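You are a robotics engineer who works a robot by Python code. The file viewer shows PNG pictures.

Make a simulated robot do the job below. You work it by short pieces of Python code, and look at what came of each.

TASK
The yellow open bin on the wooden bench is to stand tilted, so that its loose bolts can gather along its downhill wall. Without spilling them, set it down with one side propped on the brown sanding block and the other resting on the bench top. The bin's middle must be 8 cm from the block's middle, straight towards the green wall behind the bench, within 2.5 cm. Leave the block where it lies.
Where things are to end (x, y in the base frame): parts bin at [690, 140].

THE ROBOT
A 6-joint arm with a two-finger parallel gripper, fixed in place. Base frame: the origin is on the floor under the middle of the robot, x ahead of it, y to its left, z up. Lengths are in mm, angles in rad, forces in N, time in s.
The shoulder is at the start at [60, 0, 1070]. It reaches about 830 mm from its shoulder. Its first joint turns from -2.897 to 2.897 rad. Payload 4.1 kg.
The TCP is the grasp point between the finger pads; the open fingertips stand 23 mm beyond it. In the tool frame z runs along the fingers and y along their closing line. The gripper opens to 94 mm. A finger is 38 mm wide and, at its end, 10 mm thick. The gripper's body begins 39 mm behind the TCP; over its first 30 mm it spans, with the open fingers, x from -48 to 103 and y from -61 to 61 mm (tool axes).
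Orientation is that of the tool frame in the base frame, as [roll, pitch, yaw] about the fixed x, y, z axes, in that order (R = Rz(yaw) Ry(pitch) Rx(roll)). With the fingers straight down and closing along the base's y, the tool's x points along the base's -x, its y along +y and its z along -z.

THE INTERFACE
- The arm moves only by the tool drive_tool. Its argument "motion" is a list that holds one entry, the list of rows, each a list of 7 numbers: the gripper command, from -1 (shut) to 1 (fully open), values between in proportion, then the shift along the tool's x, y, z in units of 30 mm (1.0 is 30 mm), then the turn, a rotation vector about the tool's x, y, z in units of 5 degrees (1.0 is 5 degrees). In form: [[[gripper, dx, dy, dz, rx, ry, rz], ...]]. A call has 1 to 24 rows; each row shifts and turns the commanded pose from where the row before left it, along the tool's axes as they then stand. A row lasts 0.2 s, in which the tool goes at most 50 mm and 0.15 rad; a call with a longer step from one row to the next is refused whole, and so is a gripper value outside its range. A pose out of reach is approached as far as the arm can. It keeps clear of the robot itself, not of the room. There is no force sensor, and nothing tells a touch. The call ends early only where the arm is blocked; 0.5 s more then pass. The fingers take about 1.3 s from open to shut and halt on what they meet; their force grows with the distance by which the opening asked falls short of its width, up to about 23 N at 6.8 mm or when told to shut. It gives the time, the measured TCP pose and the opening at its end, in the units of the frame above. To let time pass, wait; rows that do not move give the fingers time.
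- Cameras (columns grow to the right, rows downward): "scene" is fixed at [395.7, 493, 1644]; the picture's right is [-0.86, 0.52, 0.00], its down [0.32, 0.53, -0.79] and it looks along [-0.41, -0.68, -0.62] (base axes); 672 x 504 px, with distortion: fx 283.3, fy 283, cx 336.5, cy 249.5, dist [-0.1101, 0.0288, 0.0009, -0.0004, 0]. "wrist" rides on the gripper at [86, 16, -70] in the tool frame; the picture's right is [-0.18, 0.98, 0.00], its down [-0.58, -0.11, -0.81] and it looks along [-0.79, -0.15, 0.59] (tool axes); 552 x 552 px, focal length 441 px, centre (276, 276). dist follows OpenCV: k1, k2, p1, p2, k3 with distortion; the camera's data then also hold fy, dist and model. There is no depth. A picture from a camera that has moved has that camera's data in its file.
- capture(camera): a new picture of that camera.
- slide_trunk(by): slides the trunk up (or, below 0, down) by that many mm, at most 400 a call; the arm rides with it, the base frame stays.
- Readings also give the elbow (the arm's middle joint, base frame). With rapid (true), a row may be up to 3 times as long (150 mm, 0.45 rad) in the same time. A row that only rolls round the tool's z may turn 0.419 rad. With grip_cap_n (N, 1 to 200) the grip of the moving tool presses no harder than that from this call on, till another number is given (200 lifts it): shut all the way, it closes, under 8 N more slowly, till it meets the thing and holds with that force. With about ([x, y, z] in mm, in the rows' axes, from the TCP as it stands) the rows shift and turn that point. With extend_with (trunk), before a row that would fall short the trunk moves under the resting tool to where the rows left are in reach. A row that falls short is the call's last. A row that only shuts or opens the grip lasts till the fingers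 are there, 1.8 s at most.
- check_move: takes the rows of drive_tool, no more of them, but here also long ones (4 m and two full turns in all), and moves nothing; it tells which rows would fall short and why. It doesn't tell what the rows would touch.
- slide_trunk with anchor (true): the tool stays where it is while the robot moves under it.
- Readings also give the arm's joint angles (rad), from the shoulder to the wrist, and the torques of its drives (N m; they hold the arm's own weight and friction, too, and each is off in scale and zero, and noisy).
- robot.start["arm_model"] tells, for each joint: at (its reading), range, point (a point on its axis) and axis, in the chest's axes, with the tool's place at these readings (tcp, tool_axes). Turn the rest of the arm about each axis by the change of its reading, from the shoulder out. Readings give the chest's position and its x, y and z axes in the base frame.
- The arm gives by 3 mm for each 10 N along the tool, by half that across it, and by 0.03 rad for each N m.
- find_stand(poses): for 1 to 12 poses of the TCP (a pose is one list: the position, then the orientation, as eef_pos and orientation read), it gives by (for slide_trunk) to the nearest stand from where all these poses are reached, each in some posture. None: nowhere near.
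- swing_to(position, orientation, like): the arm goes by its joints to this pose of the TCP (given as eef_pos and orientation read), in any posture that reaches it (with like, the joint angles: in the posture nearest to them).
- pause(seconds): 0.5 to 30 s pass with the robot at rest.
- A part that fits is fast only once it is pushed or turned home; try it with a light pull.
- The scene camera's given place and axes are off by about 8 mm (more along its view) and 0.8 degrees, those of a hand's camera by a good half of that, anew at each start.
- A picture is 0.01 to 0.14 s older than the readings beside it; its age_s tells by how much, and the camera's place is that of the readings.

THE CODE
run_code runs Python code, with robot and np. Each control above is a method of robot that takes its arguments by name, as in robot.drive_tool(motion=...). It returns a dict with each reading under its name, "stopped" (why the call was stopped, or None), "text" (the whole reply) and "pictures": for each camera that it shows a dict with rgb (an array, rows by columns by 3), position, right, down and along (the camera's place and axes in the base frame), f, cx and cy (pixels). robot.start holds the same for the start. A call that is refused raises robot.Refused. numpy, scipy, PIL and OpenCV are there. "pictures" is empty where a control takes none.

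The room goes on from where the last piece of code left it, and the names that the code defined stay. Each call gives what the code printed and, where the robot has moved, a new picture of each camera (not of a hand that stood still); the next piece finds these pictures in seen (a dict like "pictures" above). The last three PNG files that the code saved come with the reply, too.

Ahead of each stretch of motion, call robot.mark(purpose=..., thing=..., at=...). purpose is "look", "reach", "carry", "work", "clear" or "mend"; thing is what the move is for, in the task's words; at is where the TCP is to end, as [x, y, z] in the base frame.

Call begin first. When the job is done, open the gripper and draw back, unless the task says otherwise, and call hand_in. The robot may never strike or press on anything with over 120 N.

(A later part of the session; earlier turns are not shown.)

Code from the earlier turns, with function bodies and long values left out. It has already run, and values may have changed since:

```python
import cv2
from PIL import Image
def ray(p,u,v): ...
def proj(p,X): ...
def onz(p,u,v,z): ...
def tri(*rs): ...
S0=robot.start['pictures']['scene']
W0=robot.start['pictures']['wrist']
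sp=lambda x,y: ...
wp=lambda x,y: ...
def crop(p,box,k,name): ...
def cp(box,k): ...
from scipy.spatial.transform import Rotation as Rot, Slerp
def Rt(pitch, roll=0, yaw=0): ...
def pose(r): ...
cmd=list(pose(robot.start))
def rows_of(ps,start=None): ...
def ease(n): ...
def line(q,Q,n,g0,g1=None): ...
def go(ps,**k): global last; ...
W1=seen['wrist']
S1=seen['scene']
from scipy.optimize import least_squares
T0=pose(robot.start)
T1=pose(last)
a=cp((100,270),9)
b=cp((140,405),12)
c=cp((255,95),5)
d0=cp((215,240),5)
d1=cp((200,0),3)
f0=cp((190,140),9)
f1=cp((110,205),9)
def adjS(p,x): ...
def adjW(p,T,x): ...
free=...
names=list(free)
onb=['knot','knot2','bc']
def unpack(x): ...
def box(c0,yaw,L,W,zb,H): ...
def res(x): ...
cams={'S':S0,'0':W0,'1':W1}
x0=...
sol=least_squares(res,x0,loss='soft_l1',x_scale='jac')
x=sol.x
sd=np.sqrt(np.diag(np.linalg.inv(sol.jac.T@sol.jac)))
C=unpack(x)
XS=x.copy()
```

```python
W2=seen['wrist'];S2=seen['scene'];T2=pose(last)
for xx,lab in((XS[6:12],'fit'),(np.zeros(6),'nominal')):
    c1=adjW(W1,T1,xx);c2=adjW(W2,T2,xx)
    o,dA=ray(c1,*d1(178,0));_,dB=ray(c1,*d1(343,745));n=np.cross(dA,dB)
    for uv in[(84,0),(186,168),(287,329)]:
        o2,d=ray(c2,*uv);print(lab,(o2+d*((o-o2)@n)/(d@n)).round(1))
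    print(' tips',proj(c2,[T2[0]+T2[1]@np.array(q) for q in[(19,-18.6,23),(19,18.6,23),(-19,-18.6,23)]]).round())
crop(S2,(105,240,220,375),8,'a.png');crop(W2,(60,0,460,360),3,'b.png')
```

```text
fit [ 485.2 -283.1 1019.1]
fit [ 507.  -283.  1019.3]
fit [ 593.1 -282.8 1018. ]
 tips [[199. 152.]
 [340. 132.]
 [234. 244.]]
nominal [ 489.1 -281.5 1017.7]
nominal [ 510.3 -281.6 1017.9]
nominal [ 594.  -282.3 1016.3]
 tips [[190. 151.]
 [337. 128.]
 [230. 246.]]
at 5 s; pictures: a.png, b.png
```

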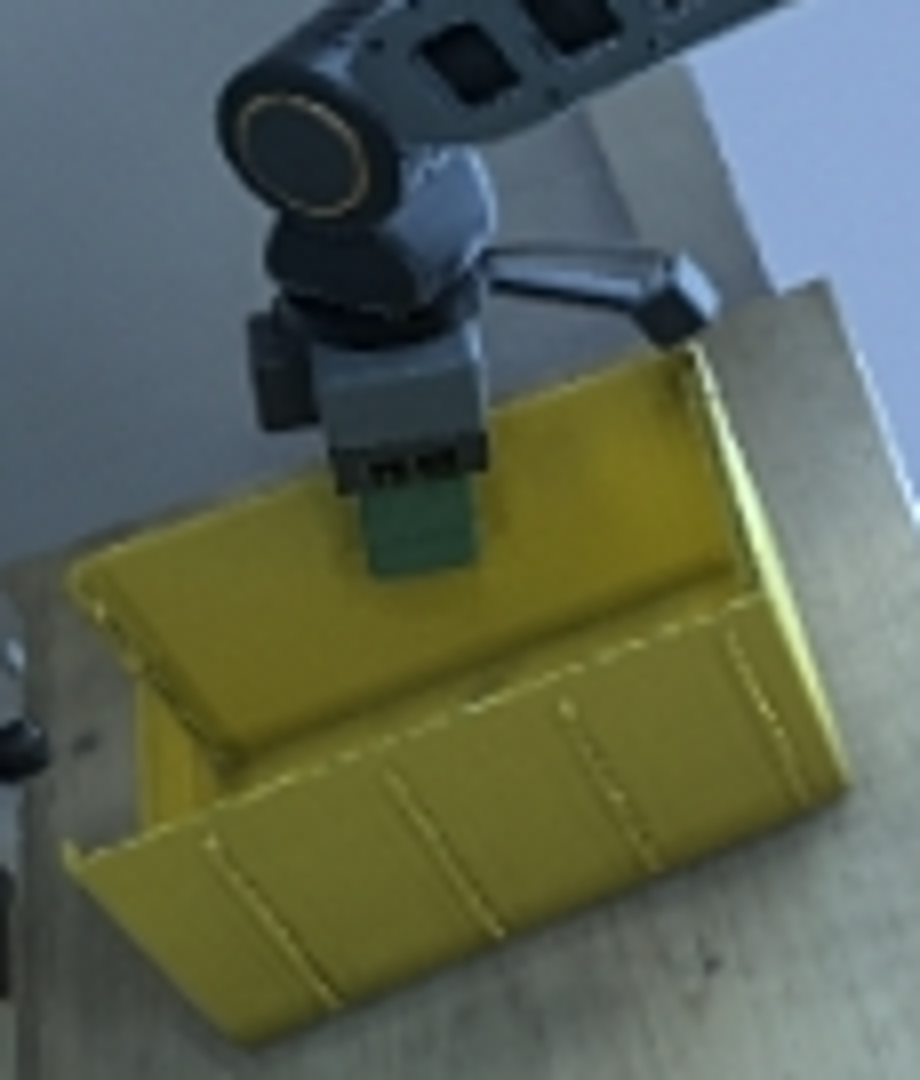

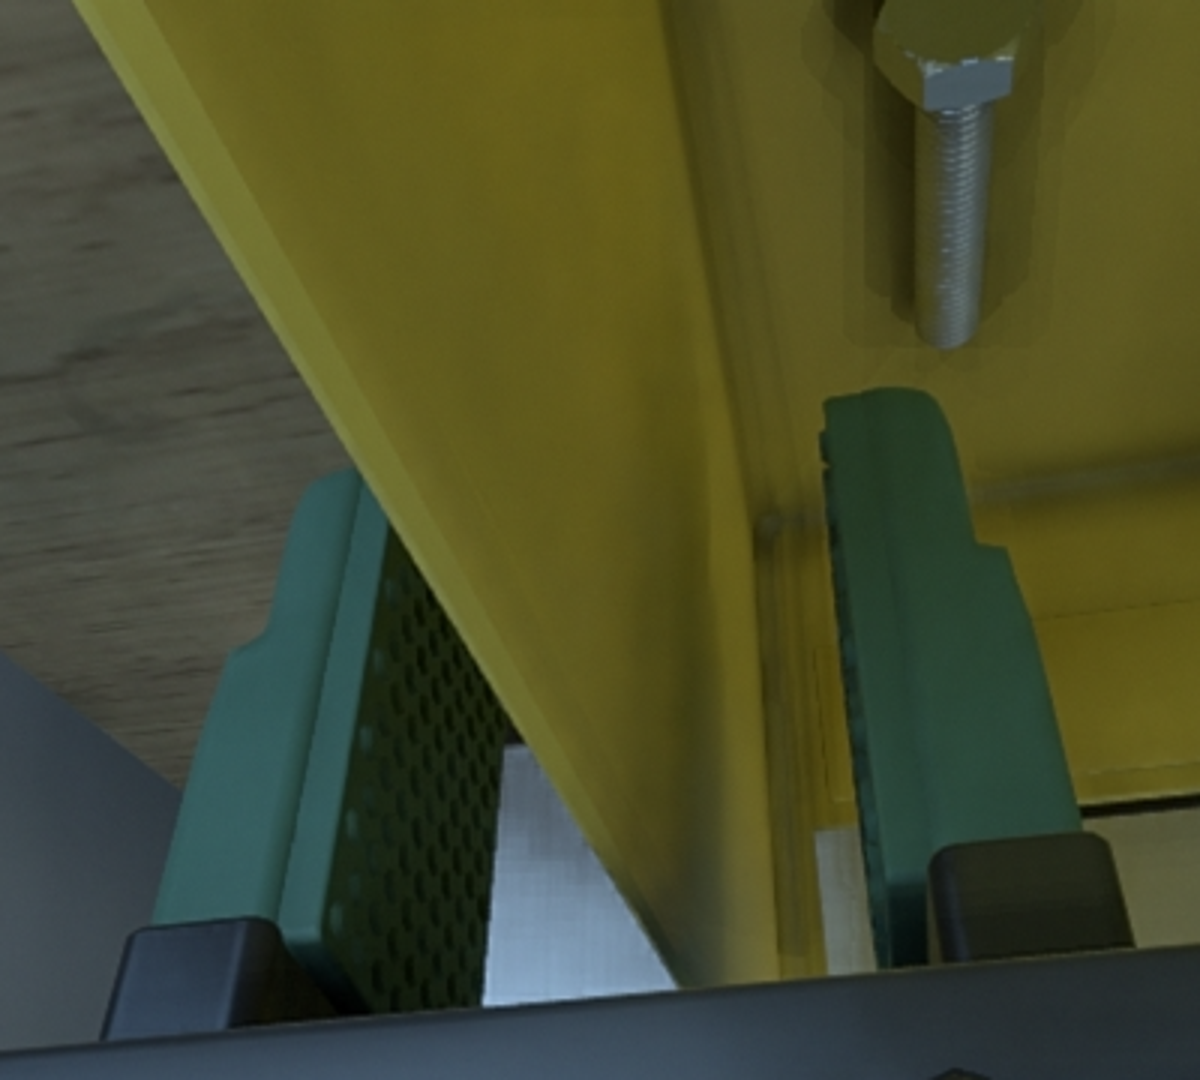

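```python
r=go([(-1,cmd[0].copy(),cmd[1])])
```

```text
t: 5.5
eef_pos: [568.9, -280.2, 1005.0]
orientation: [3.124, 0.26, 3.138]
opening: 3.0
joint angles: [0.548, 0.682, 0.0, 1.339, 0.187, 0.916, -0.644]
joint torques: [0.89, -18.43, 0.56, -8.34, -0.17, -0.54, -0.12]
elbow: [251.9, -115.4, 1287.5]
joints allow a turn about the tool's z of: [3.665, -2.269]
trunk travel left (down, up): [-500.0, 90.0]
chest position: [-0.6, 0.3, 1070.2]
chest axes: [[1.0, 0.0001, 0.0], [-0.0001, 1.0, 0.0], [0.0, 0.0, 1.0]]
stopped None err [-2.1  1.3  1. ] [0.97 0.1  0.05]
at 6 s; pictures: scene, wrist
```

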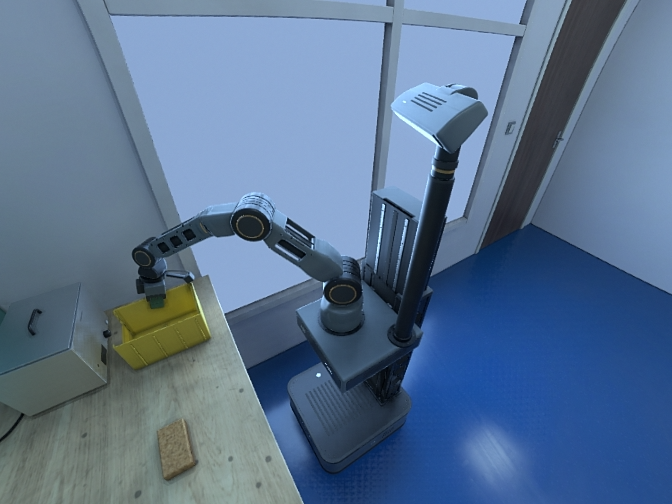

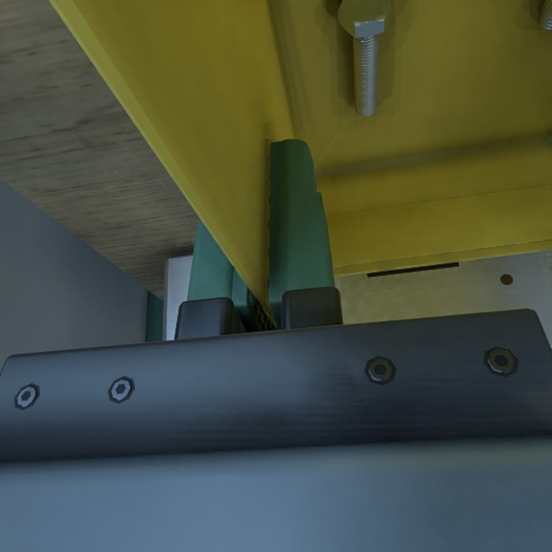

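```python
W3=seen['wrist'];S3=seen['scene'];T3=pose(last)
crop(S3,(105,240,220,375),8,'a.png');crop(W3,(40,0,552,360),2,'b.png')
c1=adjW(W2,T2,XS[6:12]);c2=adjW(W3,T3,XS[6:12])
print([onz(c2,*uv,1019).round(1) for uv in[(50,0),(196,215),(270,322)]])
print('dot',proj(c1,XS[34:37]),proj(c2,XS[34:37]))
print('bolt',onz(c1,376,115,905),onz(c2,367,116,905))
```

```text
[array([ 484.2, -285.5, 1019. ]), array([ 517.8, -285.8, 1019. ]), array([ 578.2, -285.9, 1019. ])]
dot [[507.157 283.903]] [[506.573 281.522]]
bolt [ 638.644 -240.544  905.   ] [ 638.532 -243.524  905.   ]
at 6 s; pictures: a.png, b.png
```

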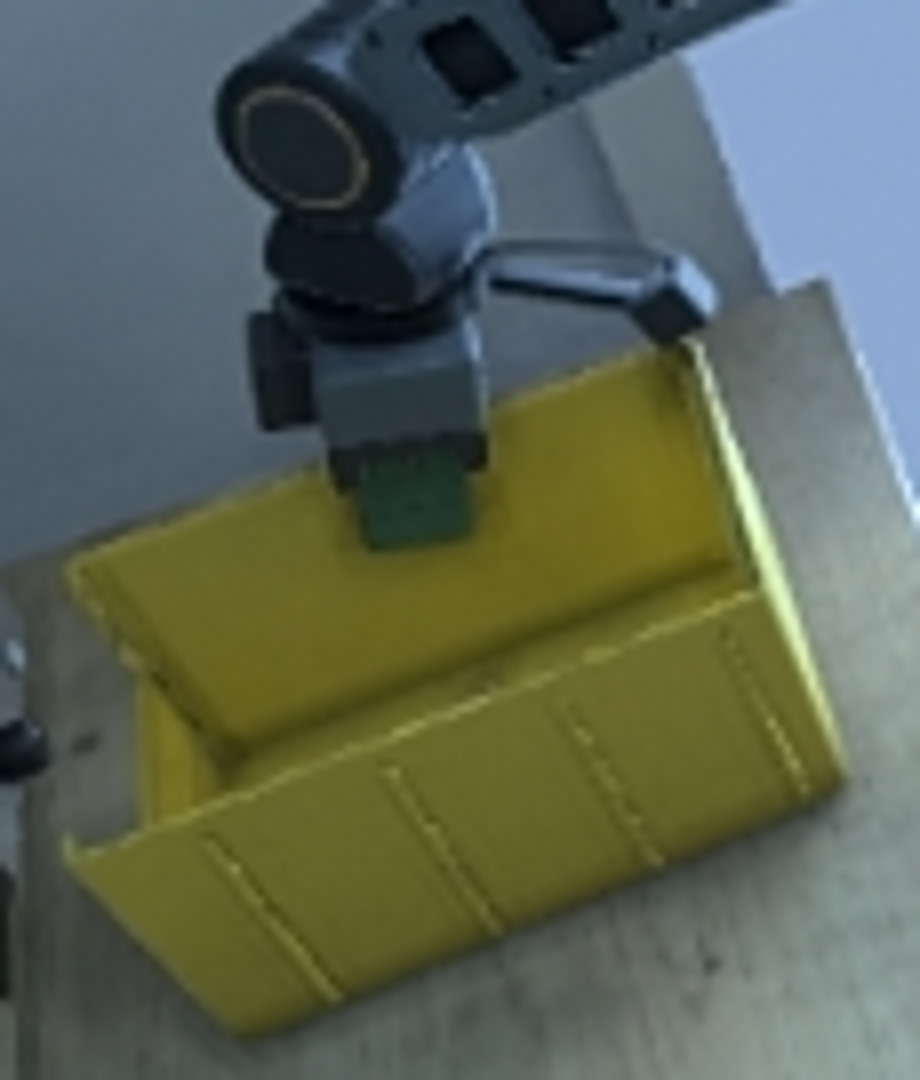

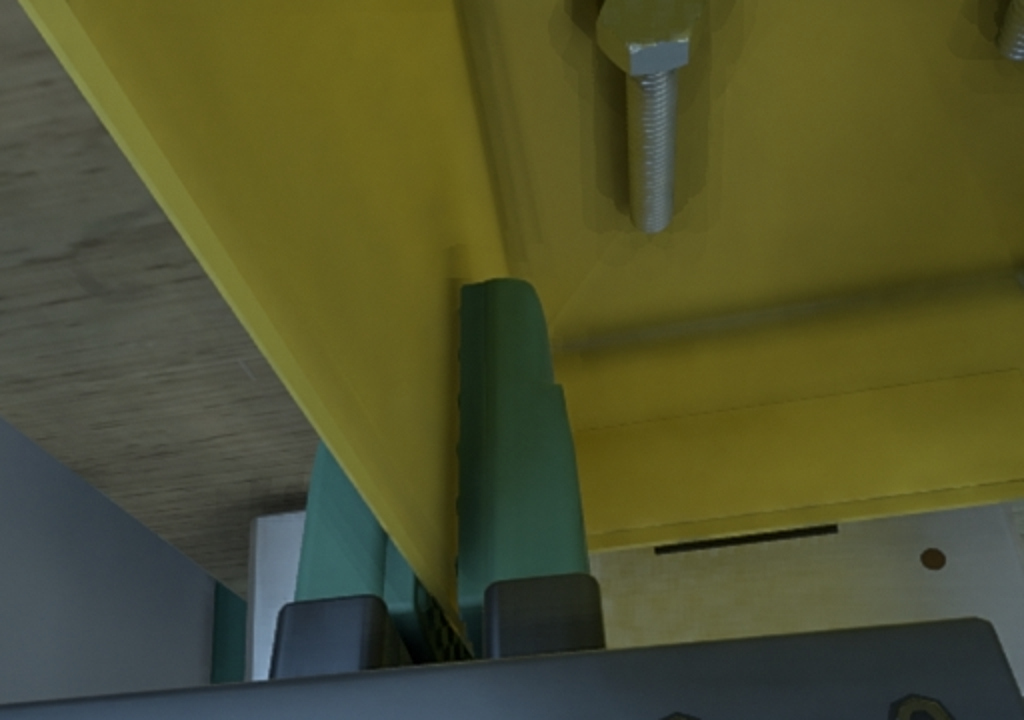

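```python
robot.mark(purpose="carry",thing="yellow bin",at=[690,70,1020])
r=go(line([571,-272,1064],Rt(15),6,-1))
```

```text
t: 7.1
eef_pos: [570.0, -271.1, 1064.2]
orientation: [-3.14, 0.26, -3.14]
opening: 0.1
joint angles: [0.529, 0.6, 0.0, 1.288, 0.152, 1.03, -0.593]
joint torques: [-0.12, -18.59, 0.38, -8.15, 0.23, -0.21, 0.05]
elbow: [241.6, -104.2, 1307.2]
joints allow a turn about the tool's z of: [3.491, -2.269]
trunk travel left (down, up): [-500.0, 90.0]
chest position: [-0.6, 0.4, 1070.1]
chest axes: [[1.0, 0.0, 0.0], [0.0, 1.0, -0.0001], [0.0, 0.0001, 1.0]]
stopped None err [-1.   0.9  0.2] [-0.09  0.1   0.07]
at 7 s; pictures: scene, wrist
```

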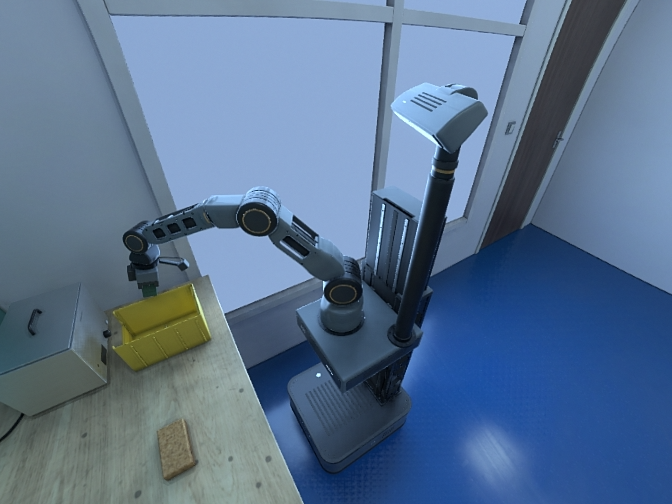

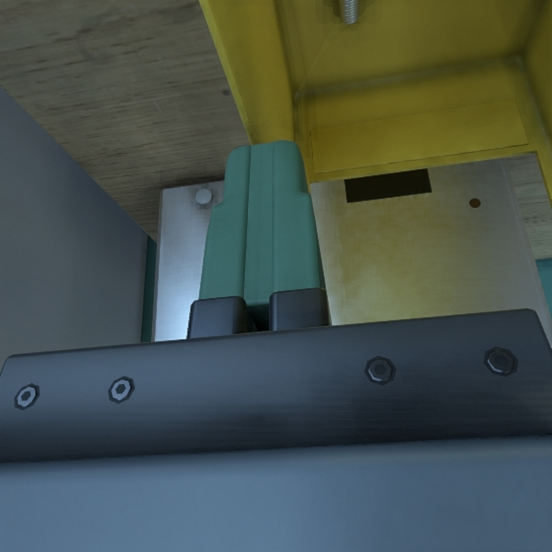

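```python
W4=seen['wrist'];S4=seen['scene'];T4=pose(last)
print(W3['age_s'],W4['age_s'])
crop(S4,(105,240,220,375),8,'a.png');crop(W4,(150,0,552,340),3,'b.png')
c4=adjW(W4,T4,XS[6:12])
print([onz(c4,*uv,1019).round(1) for uv in[(199,0),(251,143)]])
print('bolt',onz(c4,350,23,905))
crop(W3,(160,120,360,345),5,'c.png')
```

```text
0.015 0.017
[array([ 530.5, -281.6, 1019. ]), array([ 581.3, -281. , 1019. ])]
bolt [ 638.7   -237.966  905.   ]
at 7 s; pictures: a.png, b.png, c.png
```

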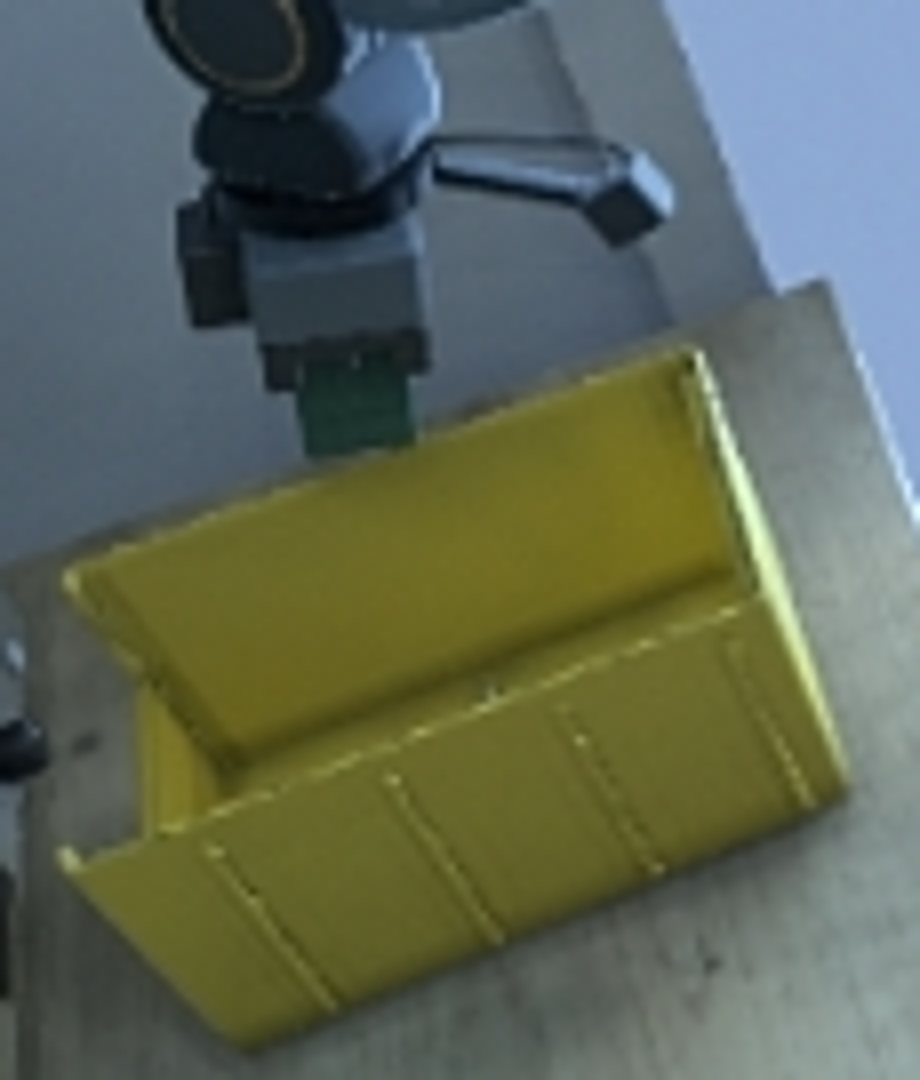

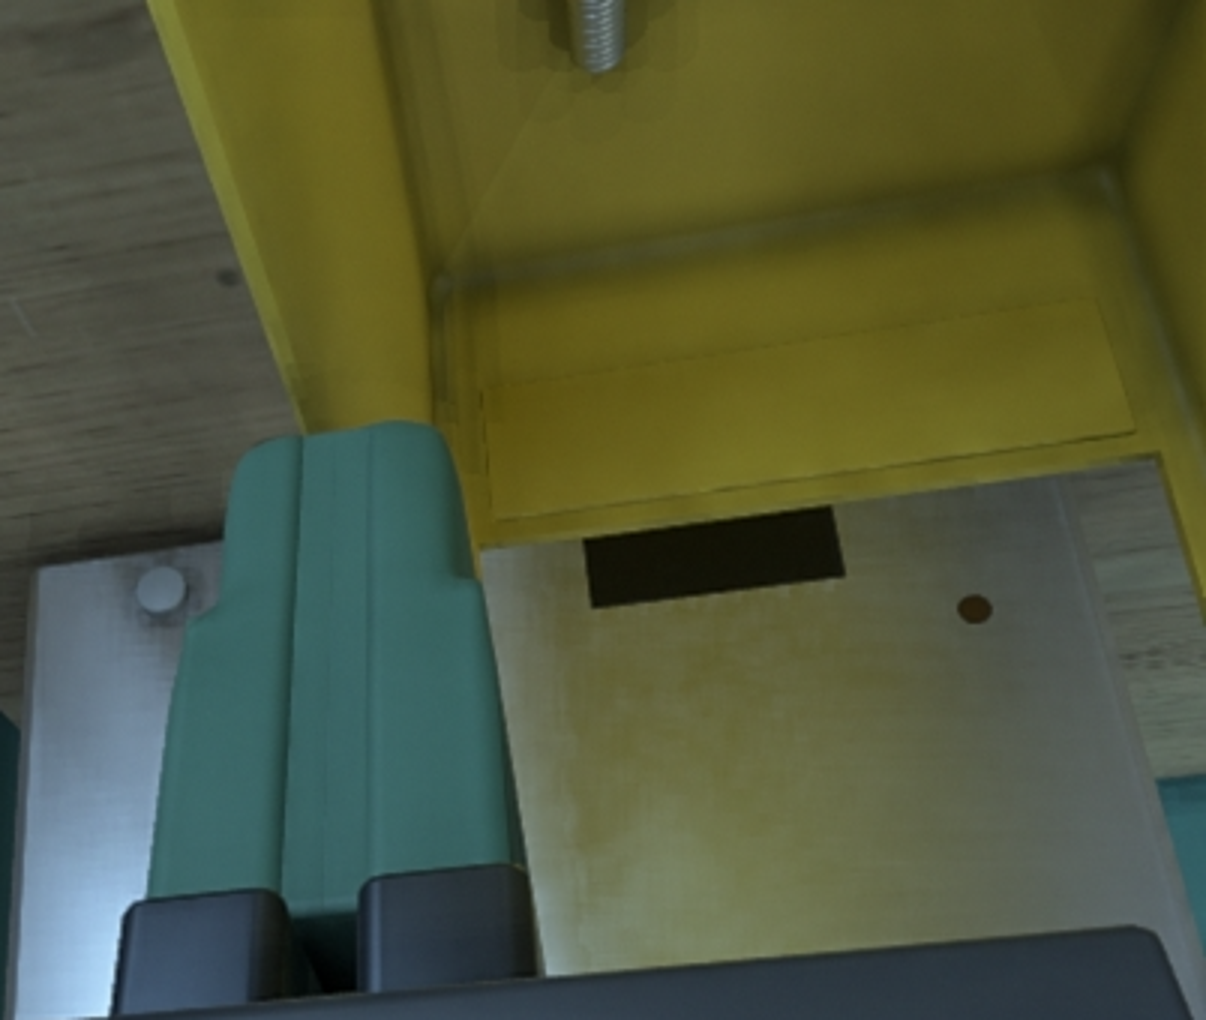

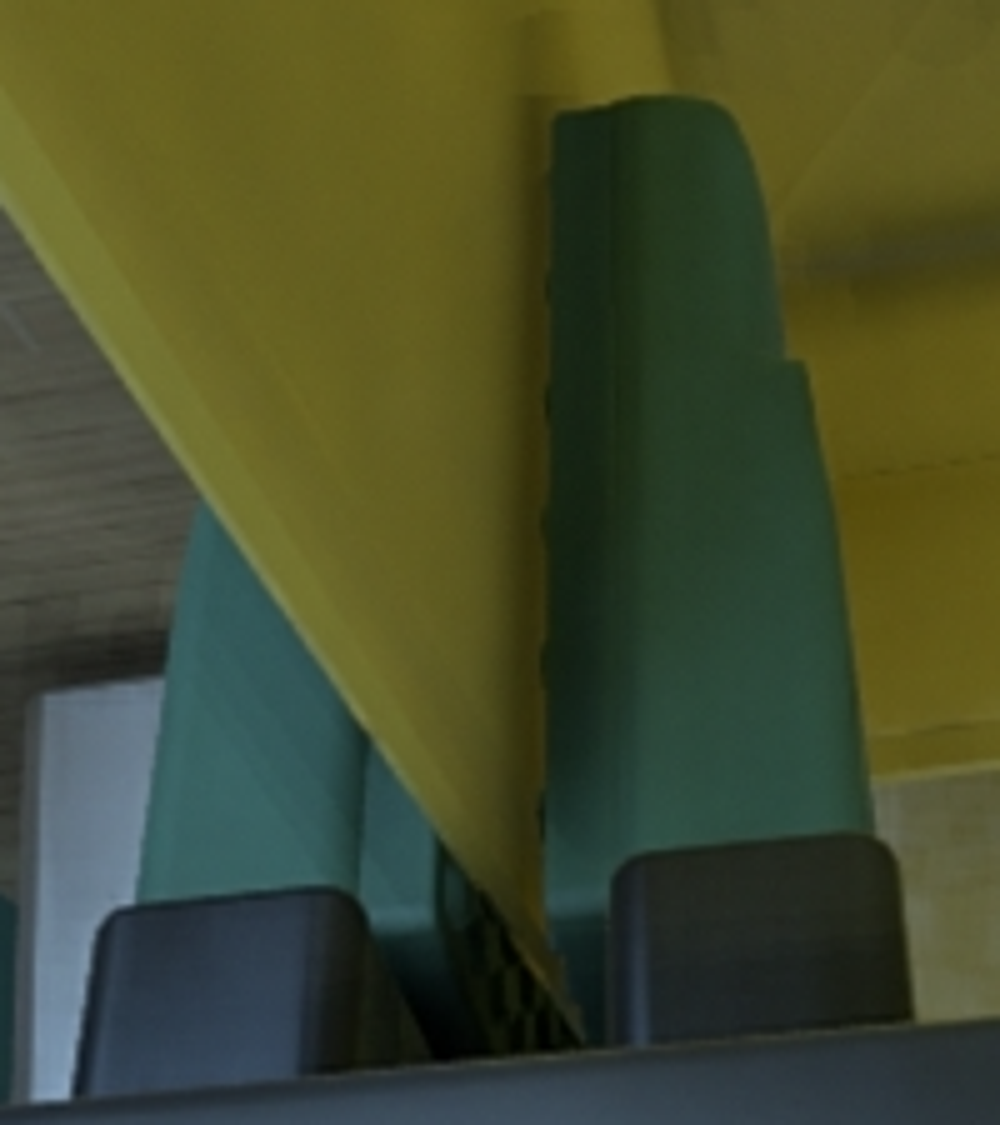

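```python
def camR(p): return np.stack([p['right'],p['down'],p['along']],1)
M=T0[1].T@camR(W0);mp=T0[1].T@(W0['position']-T0[0])
def toolof(p):
    R=camR(p)@M.T;R=Rot.from_matrix(R).as_matrix();return p['position']-R@mp,R
for n,p in(('W1',W1),('W2',W2),('W3',W3),('W4',W4)):
    q,R=toolof(p);print(n,q.round(1),np.degrees(Rot.from_matrix(R@Rt(15).T).as_rotvec()).round(2))
# inner floor corners and notch from several views
e4=cp((150,0),3);e2=cp((60,0),3)
c0=adjW(W0,T0,XS[6:12]);c1=adjW(W1,T1,XS[6:12]);c2=adjW(W2,T2,XS[6:12])
print('floor corner -y',tri(ray(c0,*d0(460,120)),ray(c1,*d1(342,275)),ray(c2,*e2(767,522))))
print('floor corner +y',tri(ray(c0,*d0(925,66)),ray(c1,*d1(955,172))))
print('notch -y',tri(ray(c0,*d0(478,315)),ray(c1,*d1(384,517)),ray(c2,*e2(815,830))))
print('bolt tip',tri(ray(c0,*c(347,740)),ray(c1,*d1(487,78)),ray(c2,*e2(948,348))))
print('top corner',onz(c1,*d1(345,756),1019),onz(c1,*d1(405,752),1019))
def enh(p,box,k,name,g=1.0):
    x0,y0,x1,y1=box;im=p['rgb'][y0:y1,x0:x1].astype(float).sum(2)
    im=cv2.resize(im,None,fx=k,fy=k,interpolation=cv2.INTER_CUBIC)
    lo=cv2.GaussianBlur(im,(0,0),12*k);Image.fromarray(np.clip(128+(im-lo)*g,0,255).astype(np.uint8)).save(name)
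enh(W3,(120,100,360,345),4,'a.png',2.5);enh(W0,(255,95,455,345),5,'b.png',2.5);enh(W2,(60,0,460,345),3,'c.png',3)
```

```text
W1 [ 550.5 -281.9 1083.8] [-0.16  0.13  0.06]
W2 [ 570.5 -278.9 1003.3] [-0.03  0.17  0.15]
W3 [ 570.3 -279.  1002.9] [ 0.91  0.18 -0.02]
W4 [ 570.9 -269.9 1064.7] [-0.11  0.01  0.08]
floor corner -y (array([ 686.7, -273.3,  900.8]), [0.6, 0.6, 0.1])
floor corner +y (array([ 678.6, -143.1,  905.6]), [0.3, 0.3])
notch -y (array([ 689.8, -269.9,  965.7]), [0.7, 0.4, 0.4])
bolt tip (array([ 627.8, -242.9,  915. ]), [0.6, 0.5, 0.7])
top corner [ 695.147 -282.258 1019.   ] [ 696.27  -269.912 1019.   ]
at 7 s; pictures: a.png, b.png, c.png
```

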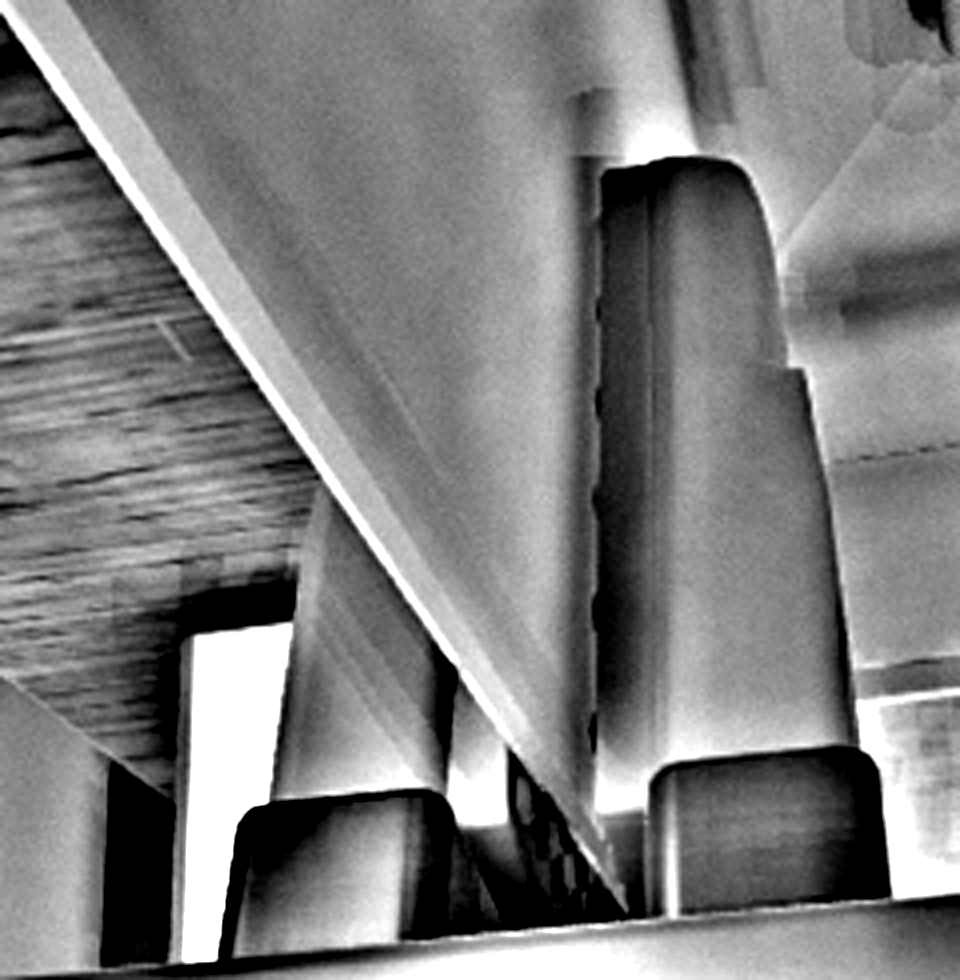

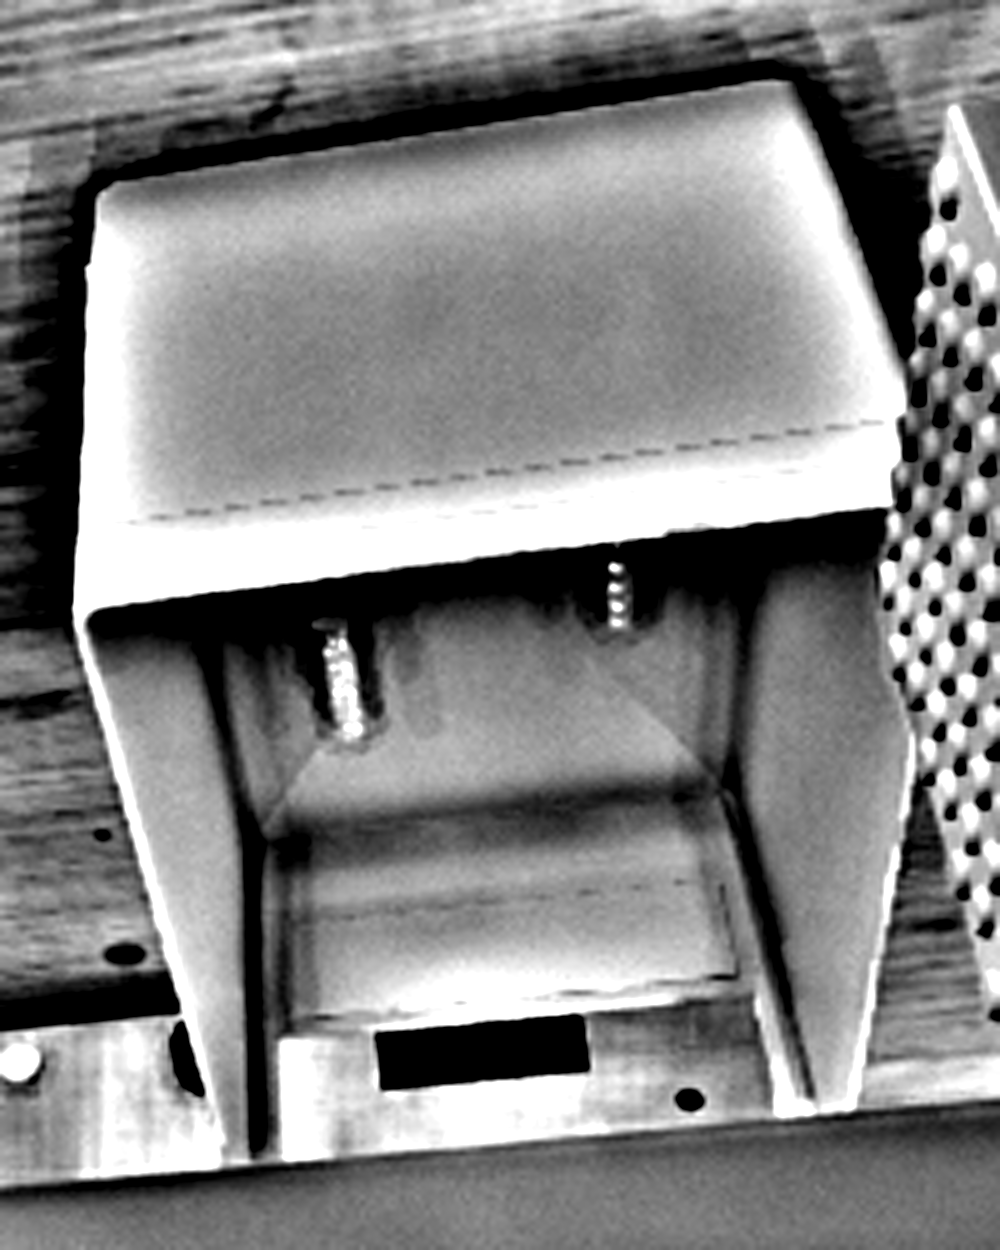

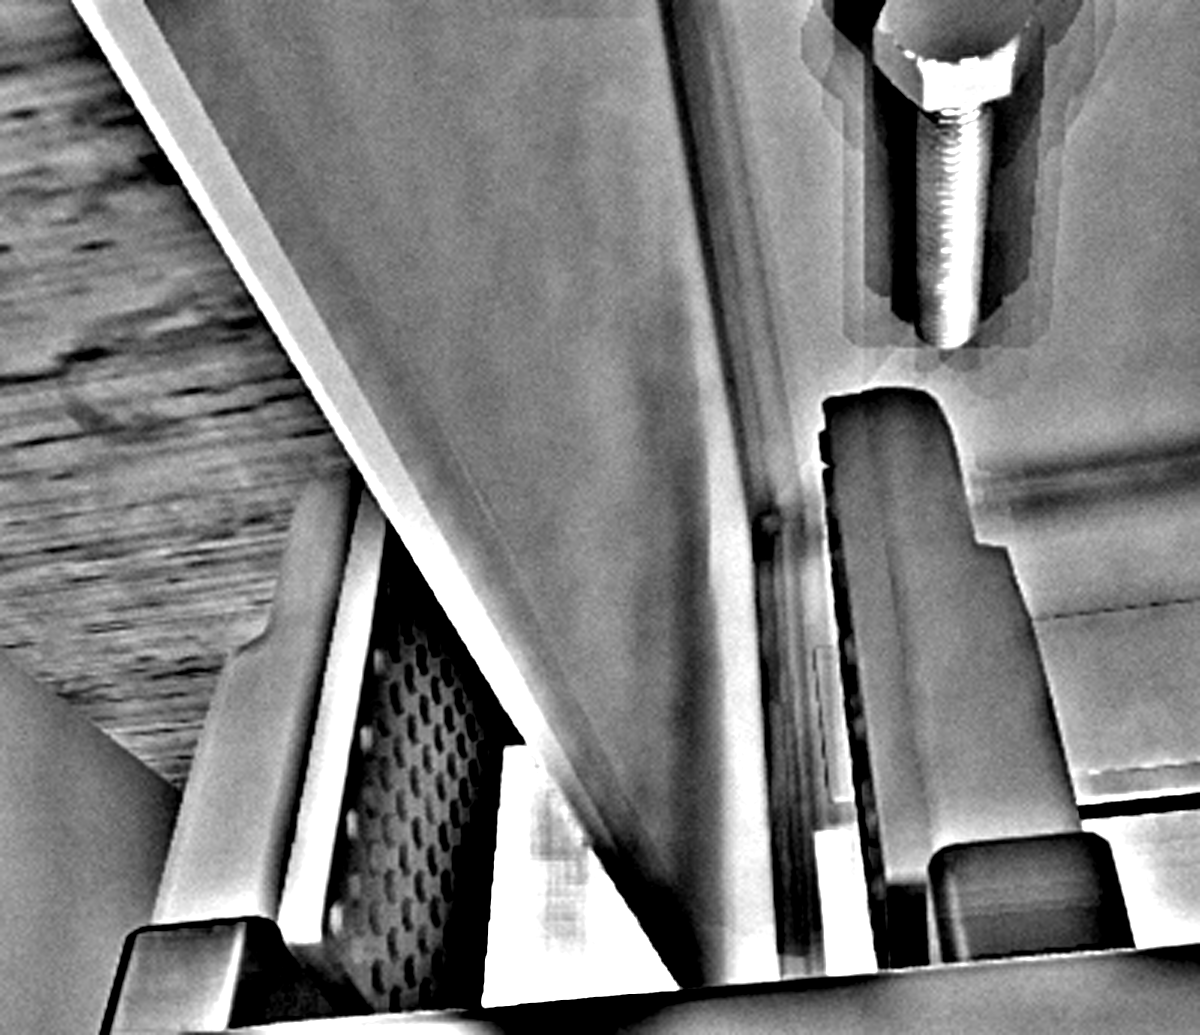

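```python
robot.mark(purpose="mend",thing="yellow bin",at=[570,-276,997])
RG=Rt(15,2.2,0.5)
p0=cmd[0].copy();sl=Slerp([0,1],Rot.from_matrix([cmd[1],RG]))
ps=[]
for s,z in zip([.2,.5,.8,1,1,1,1,1,1],[1063,1061,1058,1052,1040,1024,1009,1000,997]):
    ps.append((-0.4,[571,p0[1]+(-276-p0[1])*s,z],sl(s).as_matrix()))
r=go(ps)
W5=robot.capture(camera='wrist')['pictures']['wrist'];Image.fromarray(W5['rgb']).save('a.png')
```

```text
t: 9.2
eef_pos: [570.1, -275.1, 998.5]
orientation: [3.106, 0.264, -3.133]
opening: 27.8
joint angles: [0.546, 0.686, 0.0, 1.353, 0.213, 0.906, -0.674]
joint torques: [0.64, -18.73, 0.6, -8.12, 0.28, -0.17, 0.0]
elbow: [252.3, -116.4, 1289.2]
joints allow a turn about the tool's z of: [3.665, -2.269]
trunk travel left (down, up): [-500.0, 90.0]
chest position: [-0.6, 0.3, 1070.1]
chest axes: [[1.0, 0.0, 0.0], [0.0, 1.0, 0.0], [0.0, 0.0, 1.0]]
stopped None err [-0.9  0.9  1.5] [-0.15 -0.13 -0.05]
at 9 s; pictures: scene, wrist, a.png
```

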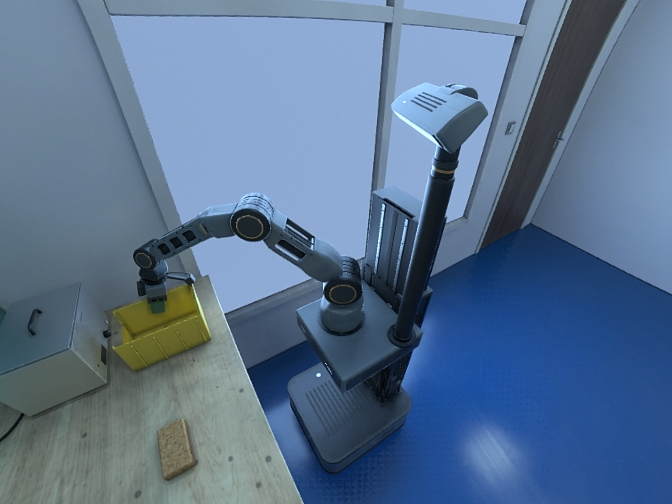

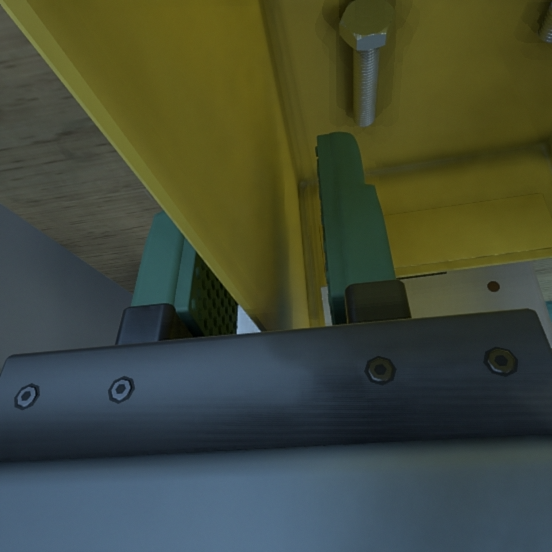

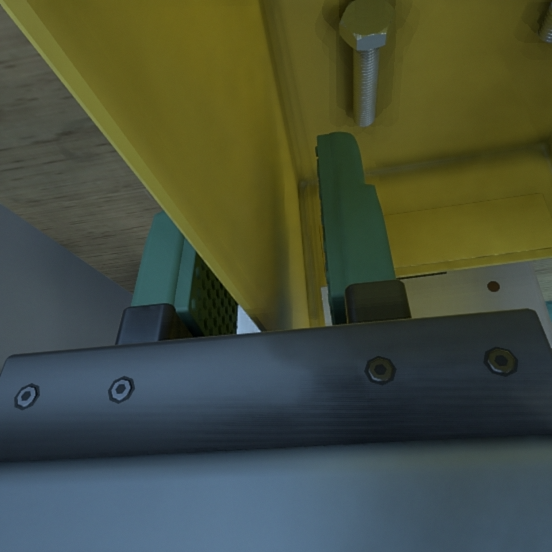

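```python
r=go([(-1,cmd[0].copy(),cmd[1])])
r=robot.pause(seconds=0.5);print(r['text'])
```

```text
t: 10.2
eef_pos: [570.2, -275.1, 998.4]
orientation: [3.115, 0.263, -3.133]
opening: 3.1
joint angles: [0.545, 0.684, 0.0, 1.356, 0.206, 0.901, -0.668]
joint torques: [0.15, -19.6, 0.54, -7.45, 0.28, -0.26, 0.14]
elbow: [252.3, -116.4, 1289.2]
joints allow a turn about the tool's z of: [3.665, -2.269]
trunk travel left (down, up): [-500.0, 90.0]
chest position: [-0.6, 0.4, 1070.1]
chest axes: [[1.0, 0.0001, 0.0], [-0.0001, 1.0, -0.0001], [0.0, 0.0001, 1.0]]
stopped None err [-0.8  0.9  1.4] [-0.65 -0.07 -0.18]
t: 10.7
eef_pos: [570.2, -275.1, 998.4]
orientation: [3.115, 0.265, -3.13]
opening: 3.1
joint angles: [0.545, 0.684, 0.0, 1.356, 0.206, 0.899, -0.668]
joint torques: [0.35, -19.14, 0.57, -8.1, 0.32, -0.12, 0.1]
elbow: [252.3, -116.4, 1289.2]
trunk travel left (down, up): [-500.0, 90.0]
chest position: [-0.6, 0.4, 1070.1]
chest axes: [[1.0, 0.0001, 0.0], [-0.0001, 1.0, -0.0001], [0.0, 0.0001, 1.0]]
at 11 s; pictures: scene, wrist
```

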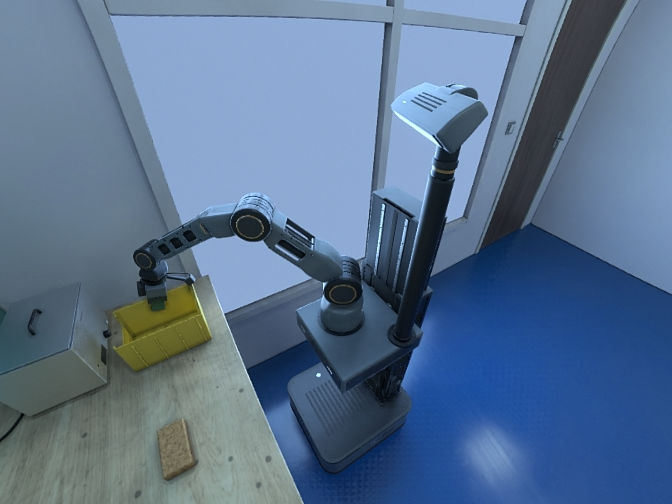

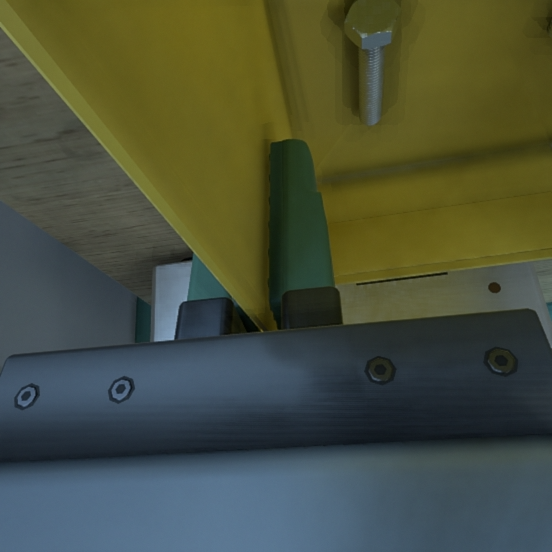

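```python
W6=seen['wrist'];S6=seen['scene'];T6=pose(r)
r=go(line(cmd[0]+[0,0,10],cmd[1],4,-1))
```

```text
t: 12.0
eef_pos: [569.5, -275.7, 1007.5]
orientation: [3.105, 0.264, -3.133]
opening: 3.1
joint angles: [0.548, 0.674, 0.0, 1.342, 0.213, 0.93, -0.67]
joint torques: [0.26, -21.29, 0.28, -9.44, 0.54, -0.19, 0.17]
elbow: [249.8, -115.9, 1292.0]
joints allow a turn about the tool's z of: [3.665, -2.269]
trunk travel left (down, up): [-500.0, 90.0]
chest position: [-0.3, 0.3, 1070.1]
chest axes: [[1.0, 0.0, -0.0003], [0.0, 1.0, 0.0], [0.0003, 0.0, 1.0]]
stopped None err [-1.5  0.3  0.5] [-0.1  -0.13 -0.03]
at 12 s; pictures: scene, wrist
```

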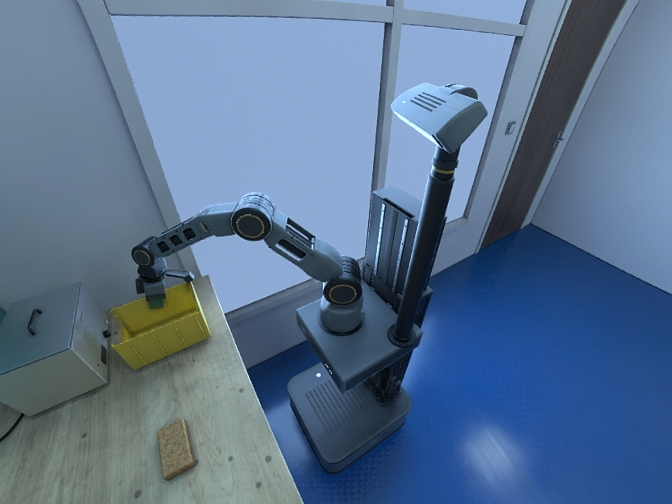

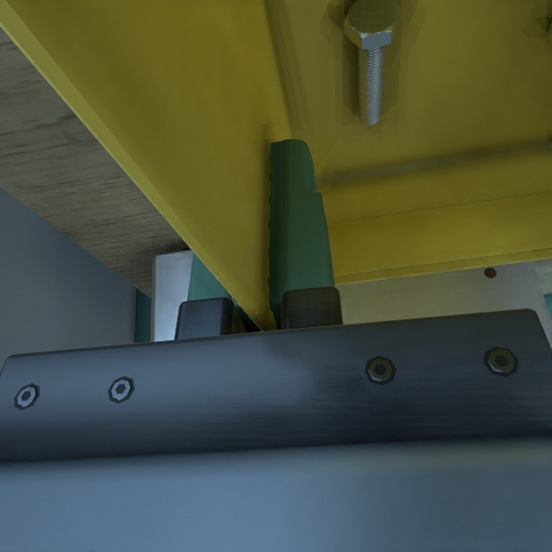

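```python
W7=seen['wrist'];S7=seen['scene'];T7=pose(r)
def shift(A,B,box,m=14):
    x0,y0,x1,y1=box;g=lambda p:cv2.GaussianBlur(p['rgb'].astype(np.float32).sum(2),(0,0),1)
    t=g(A)[y0:y1,x0:x1];X0,Y0=max(x0-m,0),max(y0-m,0)
    s=cv2.matchTemplate(g(B)[Y0:y1+m,X0:x1+m],t,cv2.TM_CCOEFF_NORMED);j,i=np.unravel_index(s.argmax(),s.shape)
    def sub(v,k): return 0 if k in(0,len(v)-1) else .5*(v[k-1]-v[k+1])/(v[k-1]-2*v[k]+v[k+1])
    return round(X0+i+sub(s[j],i)-x0,2),round(Y0+j+sub(s[:,i],j)-y0,2),round(float(s.max()),2)
print('bolt',shift(W6,W7,(340,16,405,135)))
def rimline(p):
    im=p['rgb'].astype(float);yel=im[...,1]-im[...,2];out=[]
    for v in(60,120,180,240):
        row=yel[v-1:v+2].mean(0);u=np.argmax(np.diff(cv2.GaussianBlur(row[None],(0,0),1)[0])[:230]);out.append(int(u))
    return out
print(rimline(W6),rimline(W7))
crop(S7,(100,265,220,380),8,'a.png');crop(S6,(100,265,220,380),8,'b.png');crop(W7,(250,100,552,345),4,'c.png')
```

```text
bolt (np.float64(-0.03), np.float64(0.24), 0.98)
[28, 79, 132, 183] [28, 80, 132, 182]
at 12 s; pictures: a.png, b.png, c.png
```

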